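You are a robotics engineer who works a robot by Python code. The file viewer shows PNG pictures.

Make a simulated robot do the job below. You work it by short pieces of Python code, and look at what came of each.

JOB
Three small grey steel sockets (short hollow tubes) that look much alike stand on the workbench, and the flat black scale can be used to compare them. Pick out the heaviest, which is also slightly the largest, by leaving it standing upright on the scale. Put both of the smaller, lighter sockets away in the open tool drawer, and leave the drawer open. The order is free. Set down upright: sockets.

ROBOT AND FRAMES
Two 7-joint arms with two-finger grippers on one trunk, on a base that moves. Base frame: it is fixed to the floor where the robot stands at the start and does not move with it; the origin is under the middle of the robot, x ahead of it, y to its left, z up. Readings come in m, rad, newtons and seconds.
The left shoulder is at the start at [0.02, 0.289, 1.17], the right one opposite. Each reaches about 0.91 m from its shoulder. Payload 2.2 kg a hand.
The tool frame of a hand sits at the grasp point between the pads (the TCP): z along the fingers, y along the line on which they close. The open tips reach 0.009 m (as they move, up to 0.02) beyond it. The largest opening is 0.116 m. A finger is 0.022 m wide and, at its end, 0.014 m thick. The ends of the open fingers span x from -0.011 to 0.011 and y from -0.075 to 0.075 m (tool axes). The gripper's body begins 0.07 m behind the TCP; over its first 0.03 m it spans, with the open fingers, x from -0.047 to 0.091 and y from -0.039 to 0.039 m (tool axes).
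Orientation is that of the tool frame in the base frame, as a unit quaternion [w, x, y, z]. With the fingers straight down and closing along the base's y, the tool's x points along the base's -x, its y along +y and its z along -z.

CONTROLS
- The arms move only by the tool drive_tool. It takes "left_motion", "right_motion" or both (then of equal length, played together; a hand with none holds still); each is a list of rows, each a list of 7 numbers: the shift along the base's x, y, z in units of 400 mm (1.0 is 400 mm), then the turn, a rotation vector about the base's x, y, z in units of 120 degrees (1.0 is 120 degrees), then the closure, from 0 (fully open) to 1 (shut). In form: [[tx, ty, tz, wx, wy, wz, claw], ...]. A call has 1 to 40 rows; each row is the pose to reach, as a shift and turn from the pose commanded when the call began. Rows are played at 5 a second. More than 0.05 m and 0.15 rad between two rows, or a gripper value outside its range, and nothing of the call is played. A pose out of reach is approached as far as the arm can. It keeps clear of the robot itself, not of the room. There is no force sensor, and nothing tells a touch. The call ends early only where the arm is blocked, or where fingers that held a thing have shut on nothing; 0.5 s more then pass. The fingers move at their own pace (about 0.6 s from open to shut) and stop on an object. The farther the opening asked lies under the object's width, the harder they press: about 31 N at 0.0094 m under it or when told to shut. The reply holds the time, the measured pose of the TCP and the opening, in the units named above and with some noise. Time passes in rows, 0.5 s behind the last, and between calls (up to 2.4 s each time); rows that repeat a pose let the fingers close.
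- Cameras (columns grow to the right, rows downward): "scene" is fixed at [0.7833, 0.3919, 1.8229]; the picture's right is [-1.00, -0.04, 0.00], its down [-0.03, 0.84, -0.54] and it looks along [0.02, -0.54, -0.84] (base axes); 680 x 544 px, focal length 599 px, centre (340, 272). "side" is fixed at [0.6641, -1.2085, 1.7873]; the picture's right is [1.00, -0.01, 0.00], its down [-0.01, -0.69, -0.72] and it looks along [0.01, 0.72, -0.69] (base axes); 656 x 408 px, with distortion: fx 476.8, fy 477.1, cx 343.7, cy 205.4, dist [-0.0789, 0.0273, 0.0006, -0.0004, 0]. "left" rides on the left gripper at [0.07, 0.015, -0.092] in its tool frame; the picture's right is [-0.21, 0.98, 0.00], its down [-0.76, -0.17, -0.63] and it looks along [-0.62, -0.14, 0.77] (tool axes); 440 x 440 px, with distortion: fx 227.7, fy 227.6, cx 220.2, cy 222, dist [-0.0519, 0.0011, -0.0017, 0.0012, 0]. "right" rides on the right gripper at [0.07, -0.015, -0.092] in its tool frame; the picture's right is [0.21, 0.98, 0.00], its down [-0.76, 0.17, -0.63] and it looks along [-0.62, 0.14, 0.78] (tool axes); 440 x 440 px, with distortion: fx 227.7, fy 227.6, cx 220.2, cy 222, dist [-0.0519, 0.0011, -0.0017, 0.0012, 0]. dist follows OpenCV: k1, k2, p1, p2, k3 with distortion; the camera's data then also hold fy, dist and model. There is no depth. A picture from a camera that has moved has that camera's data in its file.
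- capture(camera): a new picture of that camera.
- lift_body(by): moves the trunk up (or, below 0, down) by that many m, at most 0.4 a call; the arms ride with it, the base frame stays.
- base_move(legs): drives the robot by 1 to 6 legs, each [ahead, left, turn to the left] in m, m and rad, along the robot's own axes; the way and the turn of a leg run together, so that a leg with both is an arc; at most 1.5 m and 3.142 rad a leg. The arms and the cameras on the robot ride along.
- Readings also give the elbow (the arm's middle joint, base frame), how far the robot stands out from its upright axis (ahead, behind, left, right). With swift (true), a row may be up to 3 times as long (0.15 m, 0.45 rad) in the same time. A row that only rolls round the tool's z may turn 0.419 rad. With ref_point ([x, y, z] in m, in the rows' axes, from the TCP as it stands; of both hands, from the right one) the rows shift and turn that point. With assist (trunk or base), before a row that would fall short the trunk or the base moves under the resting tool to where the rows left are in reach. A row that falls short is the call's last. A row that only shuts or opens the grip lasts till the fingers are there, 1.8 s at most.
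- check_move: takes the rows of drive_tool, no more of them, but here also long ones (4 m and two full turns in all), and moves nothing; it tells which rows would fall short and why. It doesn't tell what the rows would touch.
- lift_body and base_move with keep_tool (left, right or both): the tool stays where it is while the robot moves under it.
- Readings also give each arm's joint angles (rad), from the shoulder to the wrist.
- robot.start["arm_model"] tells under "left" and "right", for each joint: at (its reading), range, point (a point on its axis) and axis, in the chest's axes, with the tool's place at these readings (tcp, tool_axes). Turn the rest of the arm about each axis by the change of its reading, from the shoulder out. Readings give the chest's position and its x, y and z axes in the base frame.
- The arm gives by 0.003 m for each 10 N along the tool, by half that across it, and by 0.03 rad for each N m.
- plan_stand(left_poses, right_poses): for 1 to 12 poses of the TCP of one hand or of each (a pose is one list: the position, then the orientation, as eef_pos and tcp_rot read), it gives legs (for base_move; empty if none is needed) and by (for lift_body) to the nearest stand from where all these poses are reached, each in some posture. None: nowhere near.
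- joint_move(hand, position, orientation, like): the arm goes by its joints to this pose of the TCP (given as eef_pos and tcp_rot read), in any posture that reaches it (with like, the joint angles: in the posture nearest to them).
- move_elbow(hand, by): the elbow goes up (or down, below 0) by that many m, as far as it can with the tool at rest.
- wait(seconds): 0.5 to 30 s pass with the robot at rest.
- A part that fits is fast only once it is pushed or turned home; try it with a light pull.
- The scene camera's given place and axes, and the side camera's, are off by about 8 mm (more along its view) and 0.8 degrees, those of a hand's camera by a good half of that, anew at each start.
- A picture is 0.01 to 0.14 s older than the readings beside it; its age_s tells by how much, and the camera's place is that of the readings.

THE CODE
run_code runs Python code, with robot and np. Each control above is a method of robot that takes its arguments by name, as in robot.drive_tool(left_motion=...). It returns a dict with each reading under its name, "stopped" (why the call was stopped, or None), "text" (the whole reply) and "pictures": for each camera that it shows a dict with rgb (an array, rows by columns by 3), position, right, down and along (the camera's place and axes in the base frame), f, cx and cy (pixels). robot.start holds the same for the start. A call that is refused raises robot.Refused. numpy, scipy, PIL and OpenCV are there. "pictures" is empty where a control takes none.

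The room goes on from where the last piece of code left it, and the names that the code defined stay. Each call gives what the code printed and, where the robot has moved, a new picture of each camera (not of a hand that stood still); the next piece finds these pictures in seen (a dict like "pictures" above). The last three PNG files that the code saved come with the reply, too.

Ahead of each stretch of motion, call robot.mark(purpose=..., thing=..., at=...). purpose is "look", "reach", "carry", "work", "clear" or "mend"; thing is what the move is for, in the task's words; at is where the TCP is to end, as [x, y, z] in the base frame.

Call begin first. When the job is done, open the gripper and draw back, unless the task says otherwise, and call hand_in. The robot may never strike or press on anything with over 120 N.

Request:
begin()

```text
The code runs in /workdir/runs/start0.
time: 0.0
left_eef_pos: [0.4694, 0.068, 1.085]
left_tcp_rot: [-0.001, -0.001, 1.0, 0.001]
left_grip_width: 0.1147
left_joint angles: [2.602, -0.091, 0.531, 1.695, -0.241, -0.944, 0.648]
left_elbow: [0.2288, 0.2398, 1.4702]
right_eef_pos: [0.385, -0.2766, 1.1184]
right_tcp_rot: [0.0, 0.0, 1.0, 0.0]
right_grip_width: 0.1142
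right_joint angles: [2.957, 0.237, 0.199, 2.131, -0.344, -0.897, 0.377]
right_elbow: [0.1131, -0.3673, 1.5153]
trunk travel left (down, up): [-0.314, 0.176]
robot x, y, heading: [0.001, 0.0031, -0.003]
stands out: [0.527, 0.274, 0.349, 0.435]
chest position: [0.0044, -0.002, 1.1696]
chest axes: [[1.0, 0.0, -0.0033], [0.0, 1.0, 0.0013], [0.0033, -0.0013, 1.0]]
at 0 s; pictures: scene, right, left, side
```

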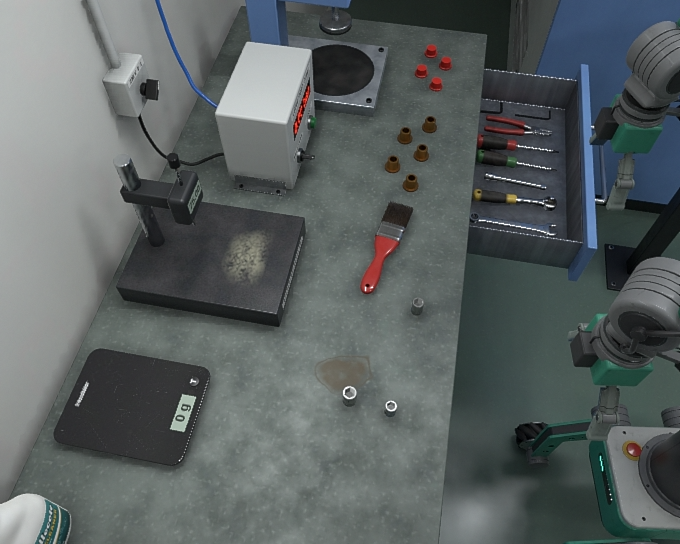

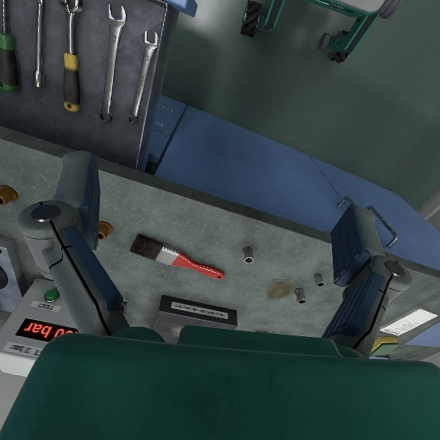

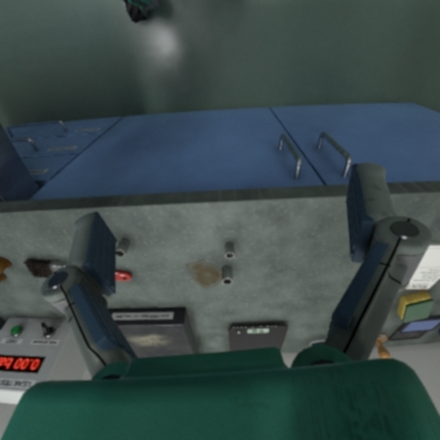

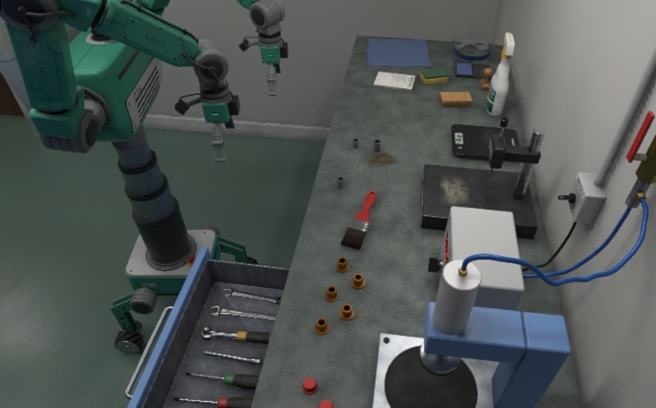

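```python
import cv2, json
from PIL import Image
S=robot.start
print(S.keys())
for k,v in S['pictures'].items():
    print(k,{a:(b if a!='rgb' else b.shape) for a,b in v.items()})
print(S['arm_model'])
def crop(p,box,s,name):
    x0,y0,x1,y1=box
    im=Image.fromarray(p['rgb'] if isinstance(p,dict) else p).crop(box).resize((int((x1-x0)*s),int((y1-y0)*s)),Image.BICUBIC)
    im.save(name)
P=S['pictures']
crop(P['scene'],(320,280,440,430),7,'a.png')
crop(P['side'],(320,125,400,205),12,'b.png')
crop(P['scene'],(440,40,640,300),4,'c.png')
```

```text
dict_keys(['stopped', 'text', 'time', 'left_eef_pos', 'left_tcp_rot', 'left_grip_width', 'left_joint angles', 'left_elbow', 'right_eef_pos', 'right_tcp_rot', 'right_grip_width', 'right_joint angles', 'right_elbow', 'trunk travel left (down, up)', 'robot x, y, heading', 'stands out', 'chest position', 'chest axes', 'pictures', 'arm_model'])
scene {'position': array([0.7833, 0.3919, 1.8229]), 'right': array([-0.9993, -0.0385,  0.    ]), 'down': array([-0.0323,  0.8379, -0.5448]), 'along': array([ 0.021 , -0.5444, -0.8385]), 'f': 599.0, 'cx': 340.0, 'cy': 272.0, 'age_s': 0.043, 'rgb': (544, 680, 3)}
right {'position': array([ 0.3159, -0.2914,  1.2108]), 'right': array([-2.148e-01,  9.767e-01,  4.000e-04]), 'down': array([0.7563, 0.1661, 0.6327]), 'along': array([ 0.6178,  0.1362, -0.7744]), 'f': 227.7, 'cx': 220.2, 'cy': 222.0, 'fy': 227.6, 'dist': array([-0.0519,  0.0011, -0.0017,  0.0012,  0.    ]), 'model': 'radial', 'age_s': 0.047, 'rgb': (440, 440, 3)}
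left {'position': array([0.3983, 0.0849, 1.176 ]), 'right': array([0.216 , 0.9764, 0.0012]), 'down': array([ 0.756 , -0.168 ,  0.6326]), 'along': array([ 0.6178, -0.1359, -0.7744]), 'f': 227.7, 'cx': 220.2, 'cy': 222.0, 'fy': 227.6, 'dist': array([-0.0519,  0.0011, -0.0017,  0.0012,  0.    ]), 'model': 'radial', 'age_s': 0.03, 'rgb': (440, 440, 3)}
side {'position': array([ 0.6641, -1.2085,  1.7873]), 'right': array([ 0.9999, -0.0108,  0.    ]), 'down': array([-0.0075, -0.6929, -0.721 ]), 'along': array([ 0.0078,  0.7209, -0.693 ]), 'f': 476.8, 'cx': 343.7, 'cy': 205.4, 'fy': 477.1, 'dist': array([-0.0789,  0.0273,  0.0006, -0.0004,  0.    ]), 'model': 'radial', 'age_s': 0.027, 'rgb': (408, 656, 3)}
{'left': {'at': [2.60281, -0.09128, 0.53128, 1.69506, -0.24068, -0.94475, 0.64787], 'range': [[-1.15192, 2.96706], [-0.40143, 2.56563], [-2.56563, 2.56563], [0.03491, 2.51327], [-2.86234, 2.86234], [-2.00713, 2.00713], [-3.00197, 3.00197]], 'point': [[0.0161, 0.2172, 0.0008], [0.0161, 0.2902, 0.0007], [0.0716, 0.2803, 0.0942], [0.2235, 0.2416, 0.2975], [0.3119, 0.1841, 0.2597], [0.4603, 0.0722, 0.1268], [0.4606, 0.0721, 0.0718]], 'axis': [[0.0, -1.0, 0.0013], [-0.86, 0.0007, 0.5103], [-0.5082, 0.0901, -0.8565], [0.4758, 0.8583, -0.192], [-0.6494, 0.4901, 0.5815], [-0.6035, -0.7974, -0.0019], [-0.0055, 0.0018, 1.0]], 'slides': [False, False, False, False, False, False, False], 'tcp': [0.4614, 0.0718, -0.0808], 'tool_axes': [[-1.0, 0.0, -0.0055], [0.0, 1.0, -0.0018], [0.0055, -0.0018, -1.0]]}, 'right': {'at': [2.95641, 0.23771, 0.19827, 2.13087, -0.34453, -0.89762, 0.37664], 'range': [[-1.15192, 2.96706], [-0.40143, 2.56563], [-2.56563, 2.56563], [0.03491, 2.51327], [-2.86234, 2.86234], [-2.00713, 2.00713], [-3.00197, 3.00197]], 'point': [[0.0161, -0.2141, 0.0014], [0.0161, -0.287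, 0.0015], [0.0353, -0.3126, 0.1059], [0.1105, -0.3663, 0.3454], [0.2099, -0.3385, 0.3019], [0.3768, -0.2731, 0.1603], [0.3771, -0.2732, 0.1053]], 'axis': [[0.0, -1.0, 0.0013], [0.9835, -0.0002, -0.1809], [0.1758, -0.2342, 0.9562], [-0.1519, 0.9532, 0.2614], [0.7306, 0.2864, -0.6198], [0.3678, -0.9299, 0.0038], [0.0058, -0.0019, -1.0]], 'slides': [False, False, False, False, False, False, False], 'tcp': [0.378, -0.2734, -0.0473], 'tool_axes': [[-1.0, 0.0, -0.0058], [0.0, 1.0, -0.0019], [0.0058, -0.0019, -1.0]]}}
at 0 s; pictures: a.png, b.png, c.png
```

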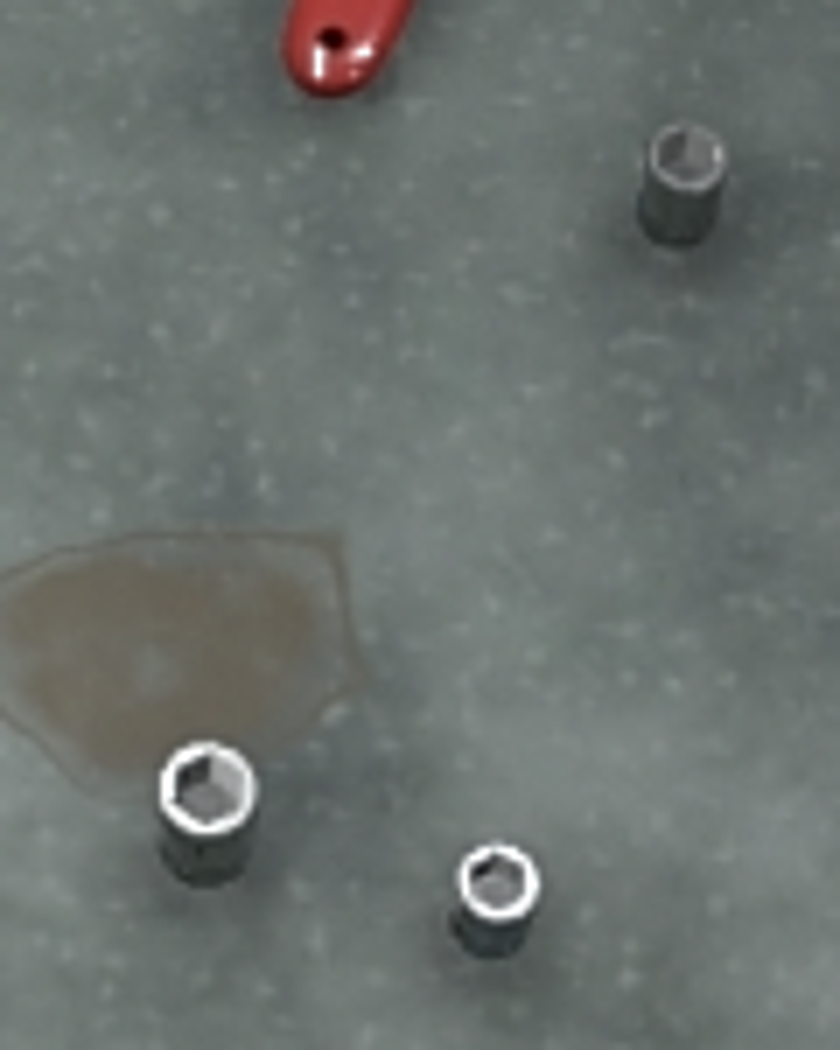

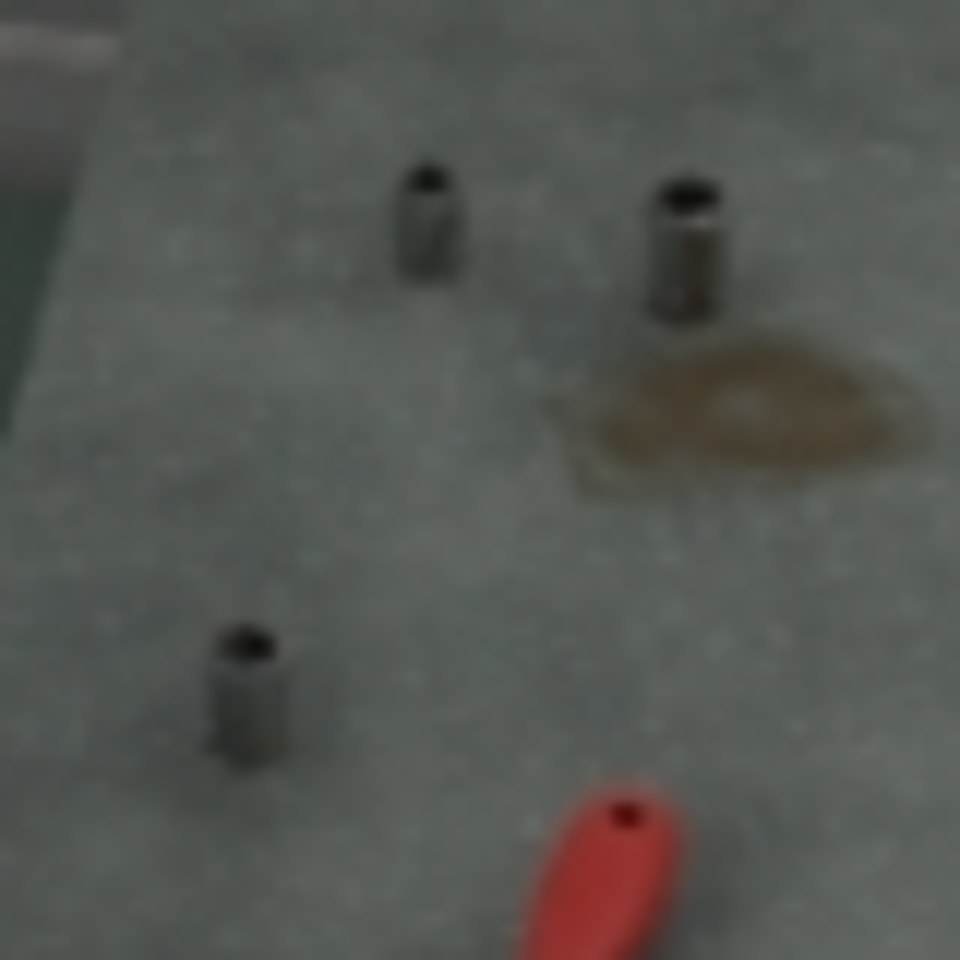

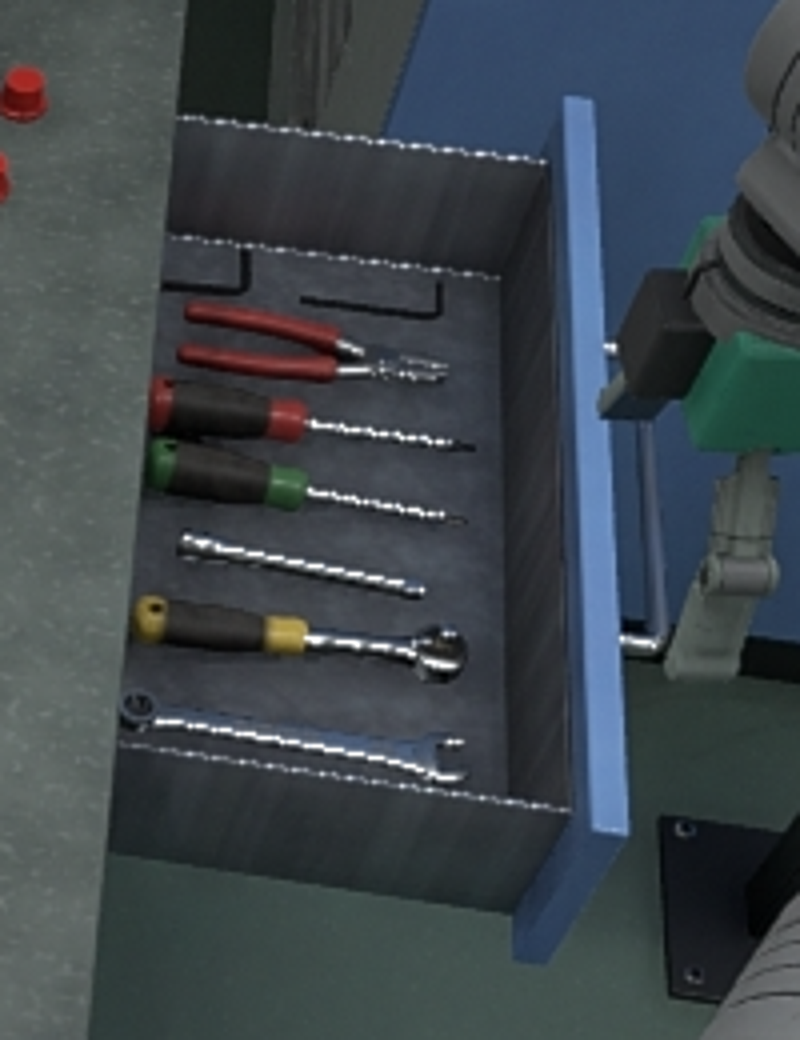

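```python
def K_of(p):
    return np.array([[p['f'],0,p['cx']],[0,p.get('fy',p['f']),p['cy']],[0,0,1.]]), np.array(p.get('dist',np.zeros(5)),float)
def R_of(p):
    R=np.array([p['right'],p['down'],p['along']],float)
    u,s,vt=np.linalg.svd(R); return u@vt
def ray(p,uv):
    K,d=K_of(p)
    n=cv2.undistortPointsIter(np.array([[uv]],float),K,d,None,None,(3,50,1e-9))[0,0]
    v=R_of(p).T@np.array([n[0],n[1],1.]); return np.array(p['position'],float),v/np.linalg.norm(v)
def proj(p,X):
    K,d=K_of(p); X=np.atleast_2d(X).astype(float)
    Xc=(X-p['position'])@R_of(p).T
    return cv2.projectPoints(Xc,np.zeros(3),np.zeros(3),K,d)[0][:,0]
def onz(p,uv,z):
    o,v=ray(p,uv); return o+v*(z-o[2])/v[2]
def tri(obs):
    A=np.zeros((3,3));b=np.zeros(3)
    for p,uv in obs:
        o,v=ray(p,uv);M=np.eye(3)-np.outer(v,v);A+=M;b+=M@o
    X=np.linalg.solve(A,b)
    return X,[np.round(proj(p,X)[0]-uv,1) for p,uv in obs]
np.set_printoptions(precision=4,suppress=True)
sc,sd,L,Rr=P['scene'],P['side'],P['left'],P['right']
def c2(box,s,x,y): return (box[0]+x/s-0.5,box[1]+y/s-0.5)
ba=(320,280);bb=(320,125)
tops={'A':(c2(ba,7,208,788),c2(bb,12,688,195)),'B':(c2(ba,7,499,881),c2(bb,12,428,179)),'C':(c2(ba,7,688,156),c2(bb,12,246,643)),'brush':(c2(ba,7,332,39),c2(bb,12,626,813))}
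for k,(a,b) in tops.items(): print(k,tri([(sc,a),(sd,b)]))
crop(L,(100,220,300,360),5,'a.png')
crop(Rr,(200,225,350,325),6,'b.png')
crop(sc,(40,330,230,480),5,'c.png')
```

```text
A (array([0.7825, 0.0204, 0.8892]), [array([-0., -0.]), array([-0., -0.])])
B (array([0.7141, 0.0379, 0.8822]), [array([-0.2, -0. ]), array([-0.1, -0. ])])
C (array([ 0.6643, -0.1572,  0.8868]), [array([-0.2, -0. ]), array([-0.1, -0. ])])
brush (array([ 0.7554, -0.2   ,  0.8692]), [array([0.2, 0. ]), array([0.1, 0. ])])
at 0 s; pictures: a.png, b.png, c.png
```

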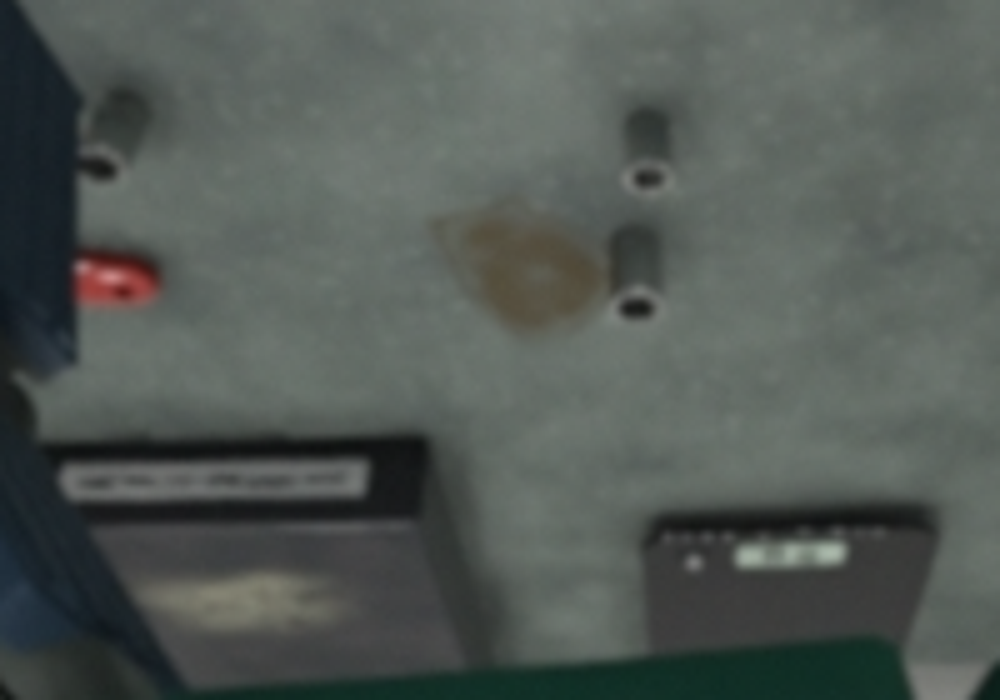

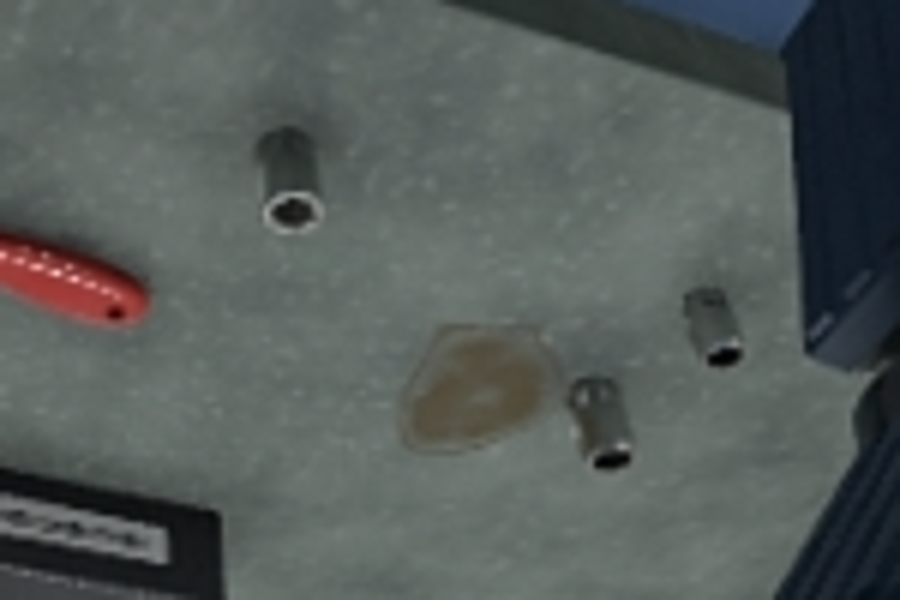

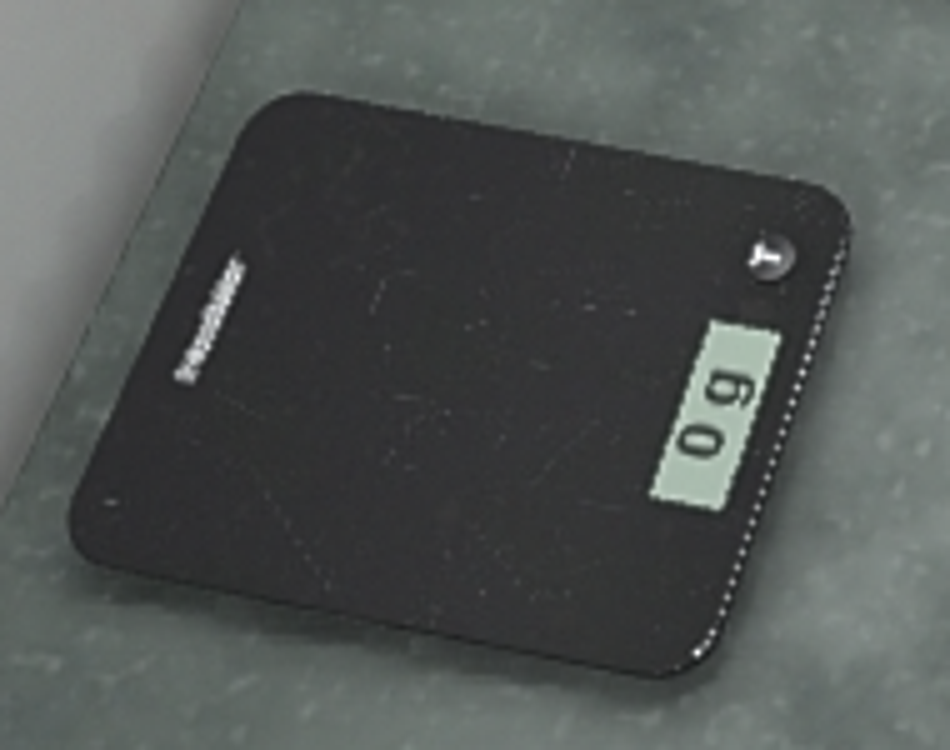

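```python
def avg(cam,n=8):
    ps=[robot.capture(camera=cam)['pictures'][cam] for i in range(n)]
    p=dict(ps[-1]); p['rgb']=np.mean([q['rgb'].astype(float) for q in ps],0).round().astype(np.uint8)
    for k in ['position','right','down','along']: p[k]=np.mean([q[k] for q in ps],0)
    return p
A0={c:avg(c,6) for c in ['scene','side','left','right']}
for c in ['left','right']: print({k:A0[c][k] for k in ['position','right','down','along']})
rows=[]
Xs={'A':[0.7825,0.0204,0.8892],'B':[0.7141,0.0379,0.8822],'C':[0.6643,-0.1572,0.8868]}
for c in ['scene','side','left','right']:
    p=A0[c];row=[]
    for k,X in Xs.items():
        X=np.array(X)-[0,0,0.015]
        # virtual camera aimed at the socket, metric scale
        o=p['position'];z=X-o;d=np.linalg.norm(z);z/=d
        x=np.cross(z,[0,0,1.]);x/=np.linalg.norm(x);y=np.cross(z,x)
        g=(np.arange(300)-149.5)*0.00025
        pts=X+g[None,:,None]*x+g[:,None,None]*y
        uv=proj(p,pts.reshape(-1,3)).reshape(300,300,2).astype(np.float32)
        im=cv2.remap(p['rgb'],uv[...,0],uv[...,1],cv2.INTER_CUBIC)
        row.append(np.clip(im*1.6,0,255).astype(np.uint8))
    rows.append(np.hstack(row))
Image.fromarray(np.vstack(rows)).save('a.png')
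crop(A0['side'],(110,230,320,408),5,'b.png')
crop(A0['right'],(0,0,220,200),5,'c.png')
```

```text
{'position': array([0.3983, 0.0849, 1.176 ]), 'right': array([0.216 , 0.9764, 0.0012]), 'down': array([ 0.756 , -0.168 ,  0.6326]), 'along': array([ 0.6178, -0.1359, -0.7744])}
{'position': array([ 0.3159, -0.2914,  1.2108]), 'right': array([-0.2148,  0.9767,  0.0004]), 'down': array([0.7563, 0.1661, 0.6327]), 'along': array([ 0.6178,  0.1362, -0.7744])}
at 0 s; pictures: a.png, b.png, c.png
```

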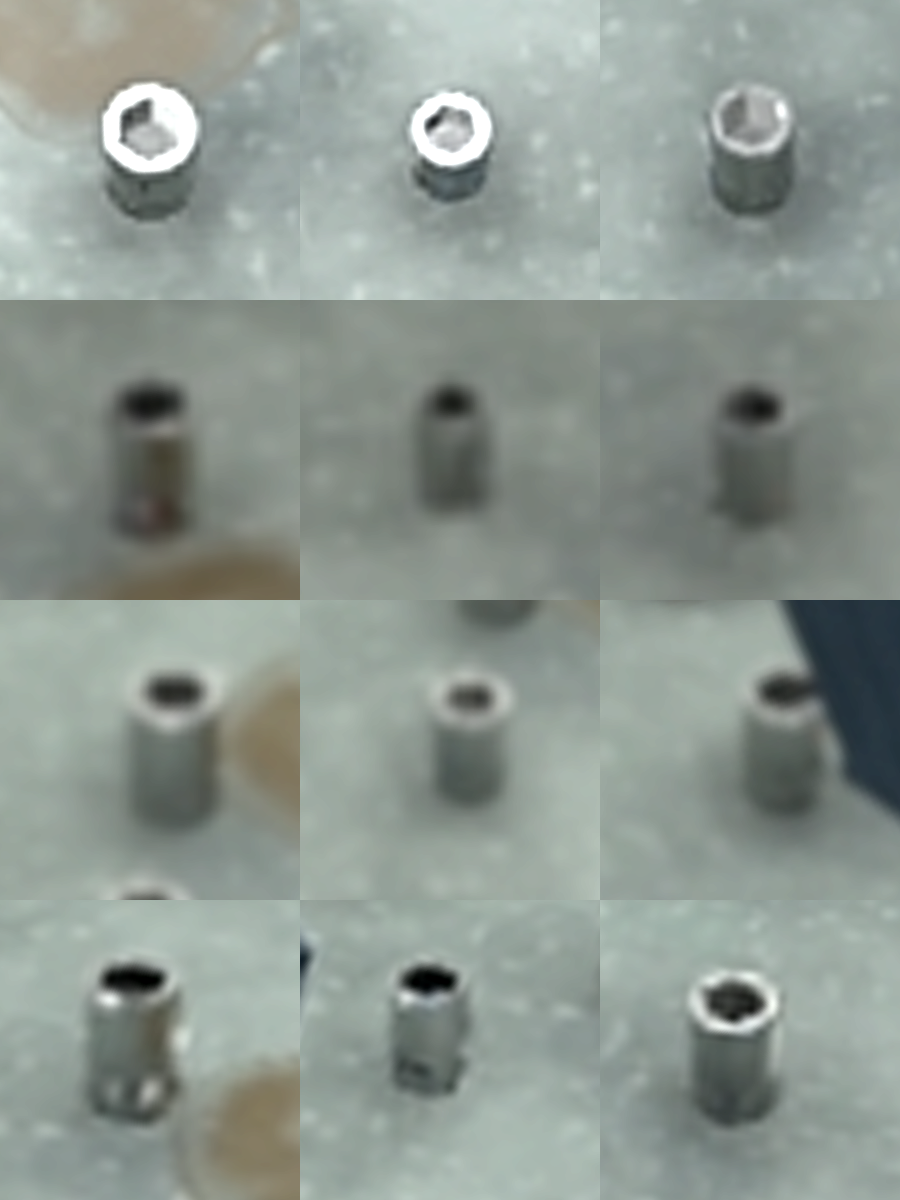

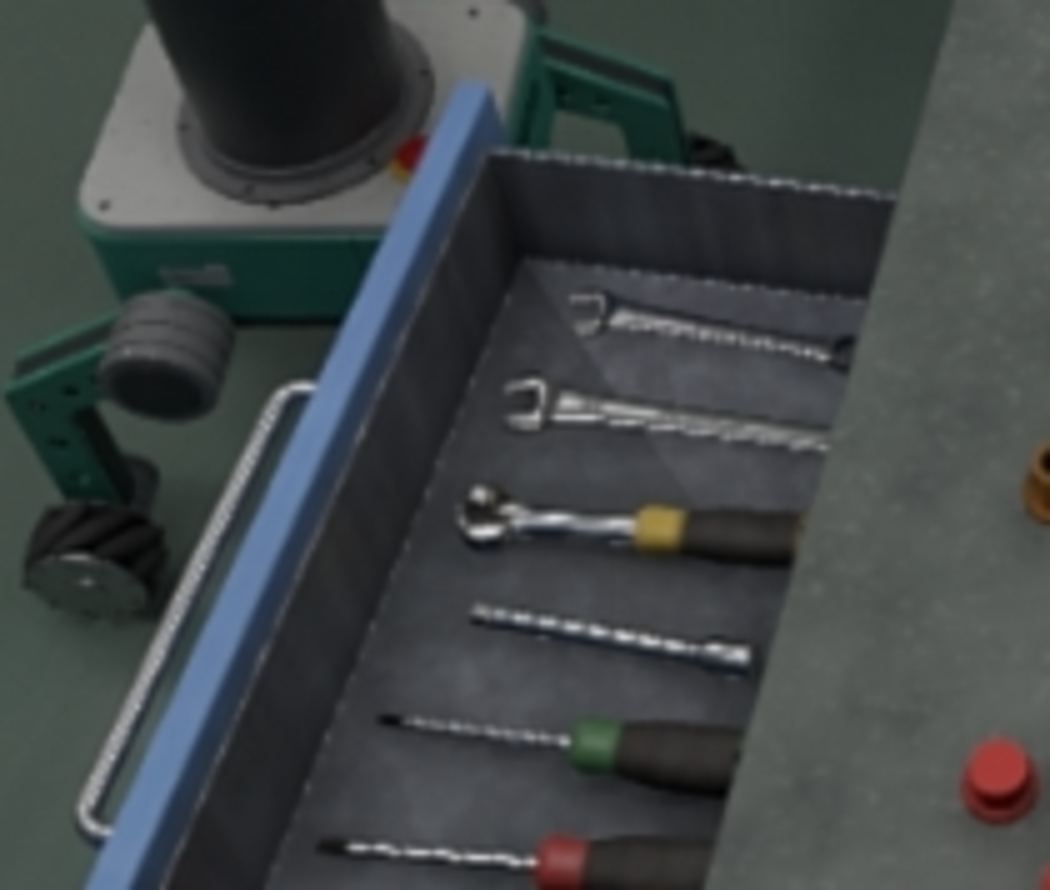

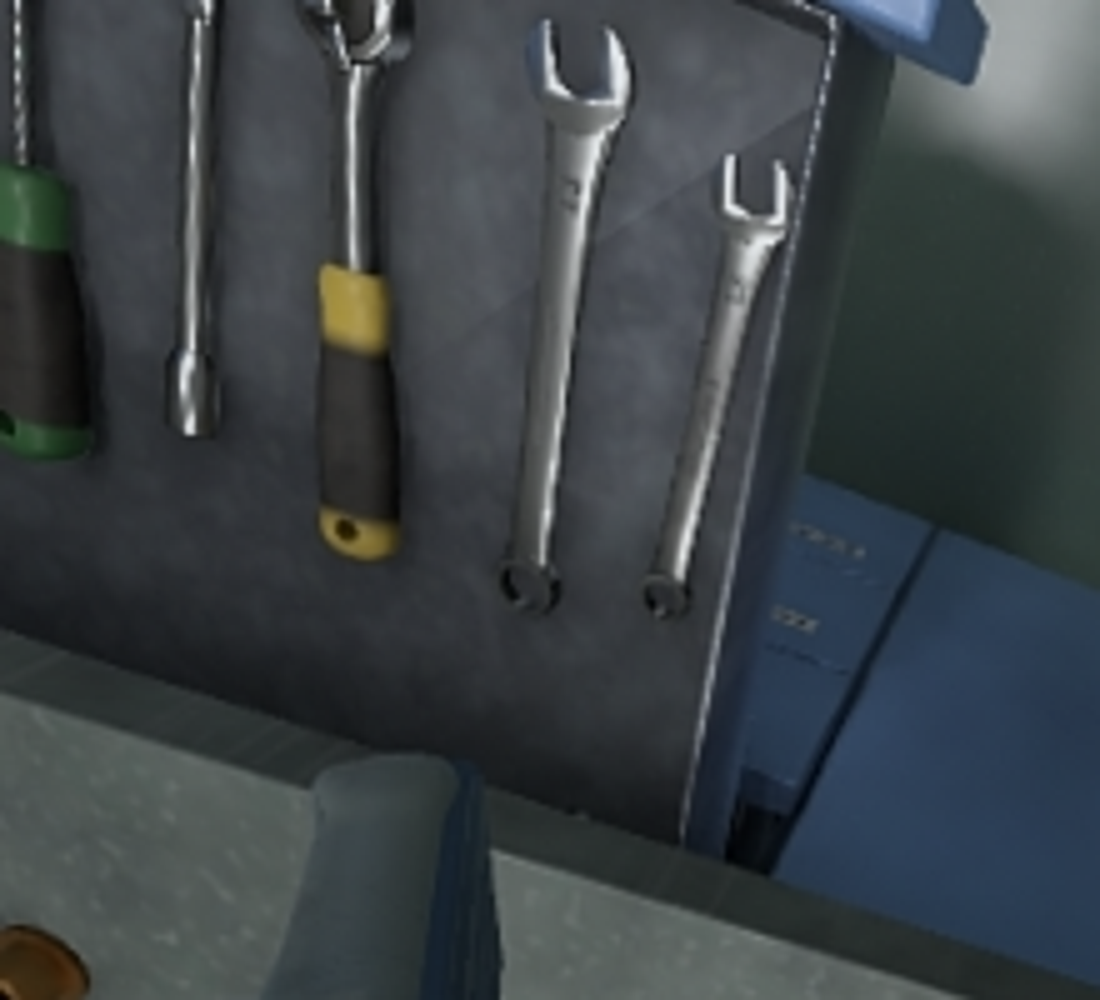

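```python
from scipy.spatial.transform import Rotation as Rot
from scipy.optimize import least_squares
sc,sd,L,Rr=A0['scene'],A0['side'],A0['left'],A0['right']
crop(sd,(435,105,555,185),9,'a.png')
crop(sd,(280,240,390,408),6,'b.png')
crop(sc,(370,30,470,205),6,'c.png')
```

```text
at 0 s; pictures: a.png, b.png, c.png
```

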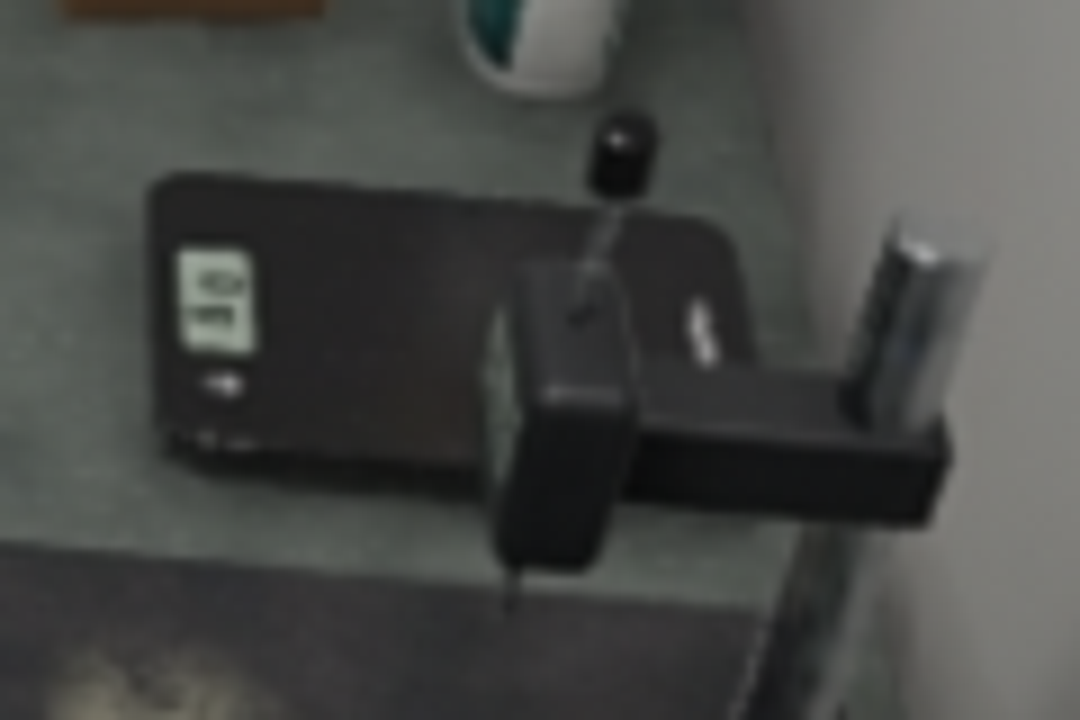

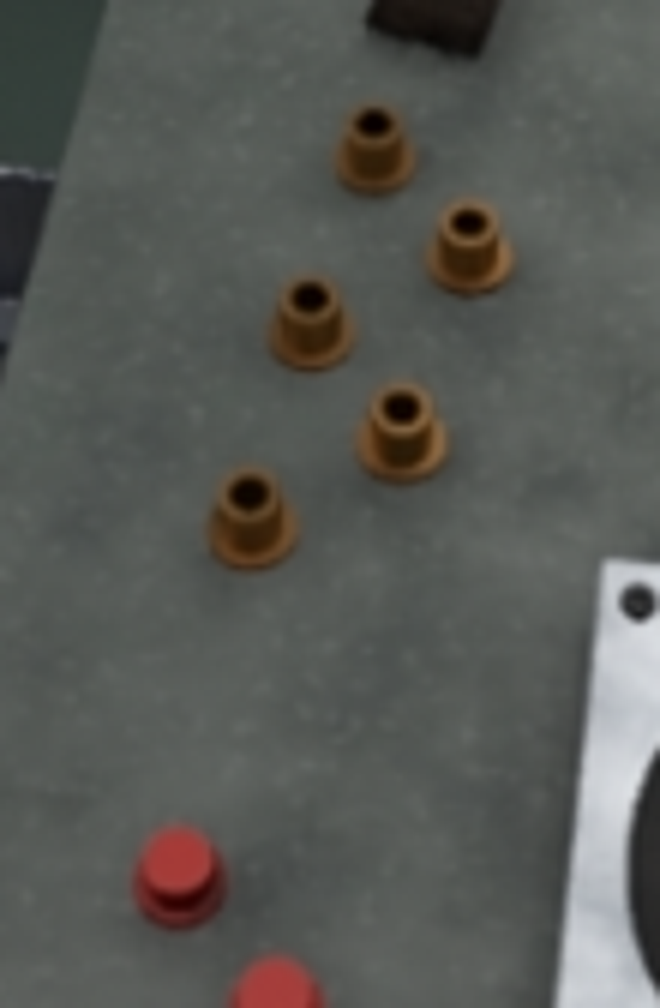

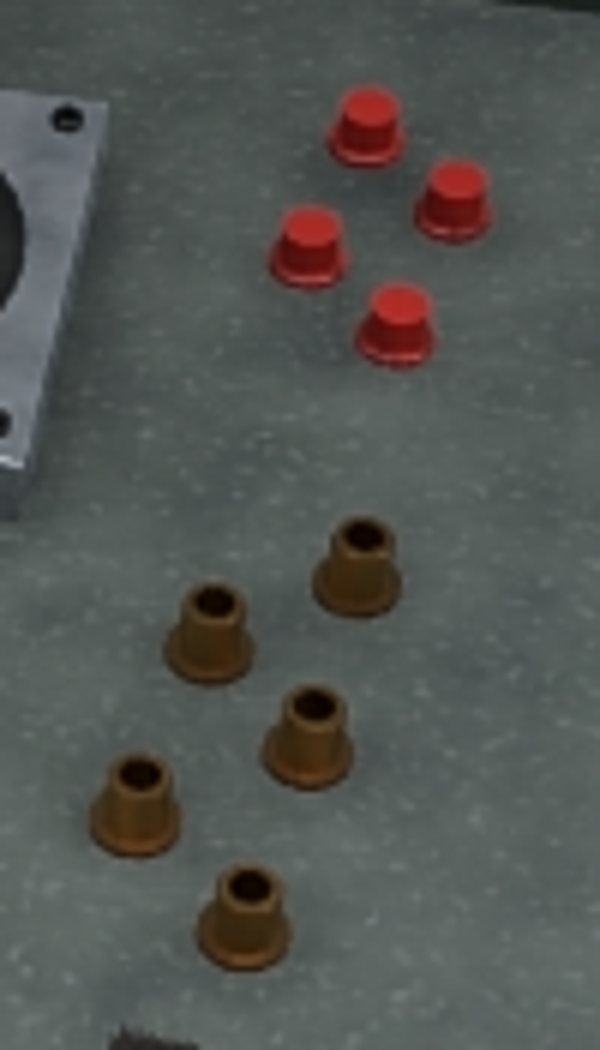

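```python
OBS=[] # (cam, pic, name, uv)
def add(cam,p,box,s,d):
    for k,(x,y) in d.items(): OBS.append((cam,p,k,np.array(c2(box,s,x,y))))
add('scene',sc,(320,280),7,{'A':(208,788),'B':(499,881),'C':(688,156),'brush':(332,39),'stain':(338,538)})
add('side',sd,(320,125),12,{'A':(688,195),'B':(428,179),'C':(246,643),'brush':(626,813),'stain':(582,495)})
add('left',L,(100,220),5,{'A':(635,307),'B':(648,178),'C':(99,167),'brush':(123,291),'stain':(432,222),'disp':(791,554),'tare':(694,563)})
add('right',Rr,(200,225),6,{'A':(611,461),'B':(724,357),'C':(293,211),'brush':(116,312),'stain':(441,326)})
add('scene',sc,(40,330),5,{'disp':(716,414),'tare':(768,257),'logo':(211,319),'d1':(711,319),'d2':(783,332),'d3':(723,512),'d4':(649,498)})
add('side',sd,(435,105),9,{'disp':(217,301),'tare':(225,383),'logo':(704,335),'d1':(259,357),'d2':(184,352),'d3':(177,247),'d4':(251,250)})
add('side',sd,(280,240),6,{'b1':(373,123),'b2':(468,221),'b3':(310,297),'b4':(401,407),'b5':(249,493),'r1':(178,860)})
add('scene',sc,(370,30),6,{'b1':(250,886),'b2':(140,773),'b3':(315,704),'b4':(214,601),'b5':(364,535),'r1':(401,303)})
add('scene',sc,(440,40),4,{'yhole':(157,606),'ring1':(138,709),'ynose':(306,637),'gnose':(307,490),'rnose':(306,422),'gtip':(467,520),'rtip':(476,447),'ext1':(180,545),'ext2':(425,591),'rimc':(571,809),'fp1':(593,829),'fp2':(629,833),'jaw':(436,757)})
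add('side',sd,(110,230),5,{'ynose':(638,527),'gnose':(573,742),'rnose':(538,863),'gtip':(378,719),'rtip':(318,846),'ext1':(750,660),'ext2':(471,614),'rimc':(490,151),'fp1':(488,87),'fp2':(459,84),'jaw':(542,405)})
add('right',Rr,(0,0),5,{'yhole':(346,529),'ring1':(530,588),'ynose':(355,270),'gnose':(24,170),'ext1':(196,434),'rimc':(835,17),'jaw':(582,98)})
SIG={'scene':(0.008,0.014),'side':(0.008,0.014),'left':(0.0035,0.007),'right':(0.0035,0.007)}
CAMS=list(SIG)
CORR={c:np.zeros(6) for c in CAMS}
def fix(cam,p,e=None):
    e=CORR[cam] if e is None else e
    R=R_of(p);q=dict(p);q['position']=p['position']+R.T@e[:3]
    R2=Rot.from_rotvec(e[3:]).as_matrix()@R
    q['right'],q['down'],q['along']=R2;return q
def bundle(extra=None,verbose=True):
    global PT
    names=sorted({o[2] for o in OBS});names=[n for n in names if sum(o[2]==n for o in OBS)>1]
    obs=[o for o in OBS if o[2] in names]
    X0=[tri([(fix(o[0],o[1]),o[3]) for o in obs if o[2]==n])[0] for n in names]
    def f(x):
        E={c:x[6*i:6*i+6] for i,c in enumerate(CAMS)};X=dict(zip(names,x[24:].reshape(-1,3)))
        r=[];cache={}
        for c,p,n,uv in obs:
            if id(p) not in cache: cache[id(p)]=fix(c,p,E[c])
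            r+=list((proj(cache[id(p)],X[n])[0]-uv)/0.5)
        for c in CAMS: r+=list(E[c][:3]/SIG[c][0])+list(E[c][3:]/SIG[c][1])
        zs=np.array([X[k][2] for k in ['b1','b2','b3','b4','b5']]);r+=list((zs-zs.mean())/0.0005)
        if extra: r+=list(extra(X,E))
        return np.array(r)
    s=least_squares(f,np.concatenate([np.concatenate([CORR[c] for c in CAMS]),np.ravel(X0)]),loss='soft_l1',x_scale=0.01)
    for i,c in enumerate(CAMS): CORR[c]=s.x[6*i:6*i+6];print(c,CORR[c])
    PT=dict(zip(names,s.x[24:].reshape(-1,3)))
    cov=np.sqrt(np.diag(np.linalg.inv(s.jac.T@s.jac)))[24:].reshape(-1,3)
    if verbose:
      for n,cv in zip(names,cov): print(n,PT[n],cv,[np.round(np.linalg.norm(proj(fix(o[0],o[1]),PT[n])[0]-o[3]),1).item() for o in obs if o[2]==n])
bundle()
```

```text
scene [ 0.0062 -0.005   0.0014  0.0015 -0.0024 -0.0043]
side [-0.0045 -0.0007 -0.0042 -0.0029  0.0031 -0.0079]
left [ 0.0011 -0.0003  0.0006 -0.0011 -0.0049  0.0036]
right [ 0.      0.0009  0.001  -0.0029  0.0014  0.0006]
A [0.7748 0.0189 0.896 ] [0.0039 0.0035 0.004 ] [0.1, 0.1, 0.2, 0.2]
B [0.7068 0.037  0.8896] [0.0037 0.0034 0.004 ] [0.0, 0.0, 0.1, 0.1]
C [ 0.6562 -0.1571  0.8928] [0.0034 0.0032 0.0038] [0.1, 0.2, 0.0, 0.2]
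b1 [ 0.6581 -0.459   0.8877] [0.0037 0.0038 0.004 ] [0.1, 0.1]
b2 [ 0.6953 -0.5105  0.8878] [0.0039 0.0041 0.004 ] [0.1, 0.1]
b3 [ 0.6325 -0.5462  0.8878] [0.0038 0.0041 0.004 ] [0.1, 0.1]
b4 [ 0.6671 -0.5973  0.8878] [0.004  0.0043 0.004 ] [0.0, 0.0]
b5 [ 0.6107 -0.6337  0.8878] [0.004  0.0044 0.004 ] [0.1, 0.1]
brush [ 0.7468 -0.2006  0.875 ] [0.0037 0.0034 0.0041] [0.2, 0.2, 0.2, 0.0]
d1 [1.0541 0.0227 0.8762] [0.005  0.0042 0.0049] [0.1, 0.2]
d2 [1.029  0.0265 0.8762] [0.0049 0.0042 0.0048] [0.1, 0.2]
d3 [1.0378 0.0883 0.8783] [0.005  0.0043 0.005 ] [0.1, 0.2]
d4 [1.0626 0.0847 0.8789] [0.0051 0.0043 0.005 ] [0.2, 0.4]
disp [1.0461 0.0557 0.8773] [0.005  0.0042 0.0047] [0.0, 0.0, 0.1]
ext1 [ 0.4535 -0.6317  0.7092] [0.0042 0.0045 0.0051] [0.3, 0.8, 0.3]
ext2 [ 0.306  -0.6026  0.7041] [0.0043 0.0044 0.0054] [0.0, 0.0]
fp1 [ 0.2903 -0.3459  0.8147] [0.0036 0.0035 0.0047] [0.1, 0.2]
fp2 [ 0.2729 -0.3435  0.8152] [0.0036 0.0035 0.0047] [0.1, 0.1]
gnose [ 0.3718 -0.6759  0.7131] [0.0043 0.0046 0.0052] [0.3, 0.3, 0.4]
gtip [ 0.2715 -0.6605  0.7059] [0.0044 0.0046 0.0055] [0.1, 0.1]
jaw [ 0.3196 -0.4759  0.7024] [0.0039 0.0039 0.0053] [0.5, 0.3, 0.1]
logo [1.2189 0.0296 0.8795] [0.0058 0.0047 0.0053] [0.1, 0.2]
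r1 [ 0.5891 -0.772   0.8816] [0.0043 0.0049 0.0045] [0.2, 0.2]
rimc [ 0.2886 -0.3736  0.7933] [0.0036 0.0034 0.0048] [0.5, 1.1, 0.5]
ring1 [ 0.4906 -0.5023  0.7069] [0.004  0.0042 0.0054] [0.1, 0.1]
rnose [ 0.364  -0.7357  0.7123] [0.0045 0.0049 0.0055] [0.0, 0.0]
rtip [ 0.2558 -0.7242  0.7052] [0.0046 0.0049 0.0056] [0.1, 0.1]
stain [ 0.7442 -0.0619  0.8614] [0.0038 0.0034 0.0041] [0.2, 0.3, 0.4, 0.4]
tare [1.0375 0.0018 0.8805] [0.0049 0.0041 0.0047] [0.1, 0.1, 0.1]
yhole [ 0.4762 -0.5691  0.7221] [0.004  0.0045 0.0055] [0.2, 0.1]
ynose [ 0.3856 -0.5577  0.7111] [0.004  0.0042 0.0051] [0.2, 0.1, 0.1]
at 0 s; pictures: none, as the robot has not moved
```

```python
def ortho(p,xr,yr,z,res,name=None,gain=1.3,step=0.05):
    xs=np.arange(xr[1],xr[0],-res);ys=np.arange(yr[1],yr[0],-res)
    pts=np.stack(np.broadcast_arrays(xs[:,None],ys[None,:],z),-1)
    uv=proj(p,pts.reshape(-1,3)).reshape(len(xs),len(ys),2).astype(np.float32)
    im=np.clip(cv2.remap(p['rgb'],uv[...,0],uv[...,1],cv2.INTER_CUBIC)*gain,0,255).astype(np.uint8)
    ov=im.copy()
    for x in np.arange(np.ceil(xr[0]/step)*step,xr[1],step):
        r=int(round((xr[1]-x)/res));cv2.line(ov,(0,r),(len(ys),r),(255,255,0),1);cv2.putText(im,'%.2f'%x,(2,r-2),0,0.4,(255,255,0));cv2.putText(ov,'%.2f'%x,(2,r-2),0,0.4,(255,255,0))
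    for y in np.arange(np.ceil(yr[0]/step)*step,yr[1],step):
        c=int(round((yr[1]-y)/res));cv2.line(ov,(c,0),(c,len(xs)),(255,255,0),1);cv2.putText(im,'%.2f'%y,(c+2,12),0,0.4,(255,255,0));cv2.putText(ov,'%.2f'%y,(c+2,12),0,0.4,(255,255,0))
    im=cv2.addWeighted(im,0.7,ov,0.3,0)
    if name: Image.fromarray(im).save(name)
    return im
ortho(fix('scene',sc),(0.15,1.35),(-0.9,0.3),0.86,0.0012,'a.png',step=0.1)
Image.fromarray(np.vstack([ortho(fix(c,A0[c]),(0.2,0.62),(-0.95,-0.3),0.704,0.0008) for c in ['scene','side','right']])).save('b.png')
Image.fromarray(np.hstack([ortho(fix(c,A0[c]),(-0.4,0.9),(-0.6,0.7),0.04,0.002,step=0.1) for c in ['left','right']])).save('c.png')
s_=fix('scene',sc)
for uv in [(272,85),(865,192),(700,688),(55,555)]: print(onz(s_,c2((40,330),5,*uv),0.878))
for uv in [(487,36),(466,255),(440,540)]: print(onz(s_,uv,0.86))
def Q(pitch=0,yaw=0):
    # fingers down, tipped forward by pitch, then yawed about z
    R=Rot.from_euler('z',yaw,degrees=True)*Rot.from_euler('y',180-pitch,degrees=True)
    return R
def wq(R): x,y,z,w=R.as_quat(); return [w,x,y,z]
def rq(q): return Rot.from_quat([q[1],q[2],q[3],q[0]])
for pt in [0,20,30,40,50]:
  for yw in [0,-20]:
    try:
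        r=robot.plan_stand(left_poses=[[0.775,0.019,0.885]+wq(Q(pt,yw)),[1.125,0.045,0.90]+wq(Q(pt,yw)),[1.125,0.045,0.95]+wq(Q(pt,yw))])
        print(pt,yw,r['text'])
    except Exception as e: print(pt,e)
```

```text
[ 1.2215 -0.0569  0.878 ]
[ 1.009  -0.0237  0.878 ]
[1.0354 0.1437 0.878 ]
[1.2482 0.1092 0.878 ]
[ 0.4447 -0.9735  0.86  ]
[ 0.5539 -0.2852  0.86  ]
[0.634  0.2322 0.86  ]
0 0 legs: [[0.3, 0.075, 0.0], [0.0, 0.0, -1.047]]
by: 0.0
0 -20 legs: [[0.3, 0.075, 0.0], [0.0, 0.0, -1.047]]
by: 0.0
20 0 legs: [[0.3, 0.15, 0.0], [0.0, 0.0, -1.047]]
by: 0.0
20 -20 legs: [[0.3, 0.15, 0.0], [0.0, 0.0, -1.047]]
by: 0.0
30 0 legs: [[0.3, -0.075, 0.0], [0.0, 0.0, -0.524]]
by: 0.0
30 -20 legs: [[0.225, 0.0, 0.0], [0.0, 0.0, -1.047]]
by: 0.1
40 0 legs: [[0.3, 0.0, 0.0], [0.0, 0.0, -0.524]]
by: -0.1
40 -20 legs: [[0.3, 0.0, 0.0], [0.0, 0.0, -0.524]]
by: 0.0
50 0 legs: [[0.3, 0.0, 0.0], [0.0, 0.0, -0.524]]
by: 0.0
50 -20 legs: [[0.3, 0.0, 0.0], [0.0, 0.0, -0.524]]
by: 0.0
at 0 s; pictures: scene, side, a.png, b.png, c.png
```

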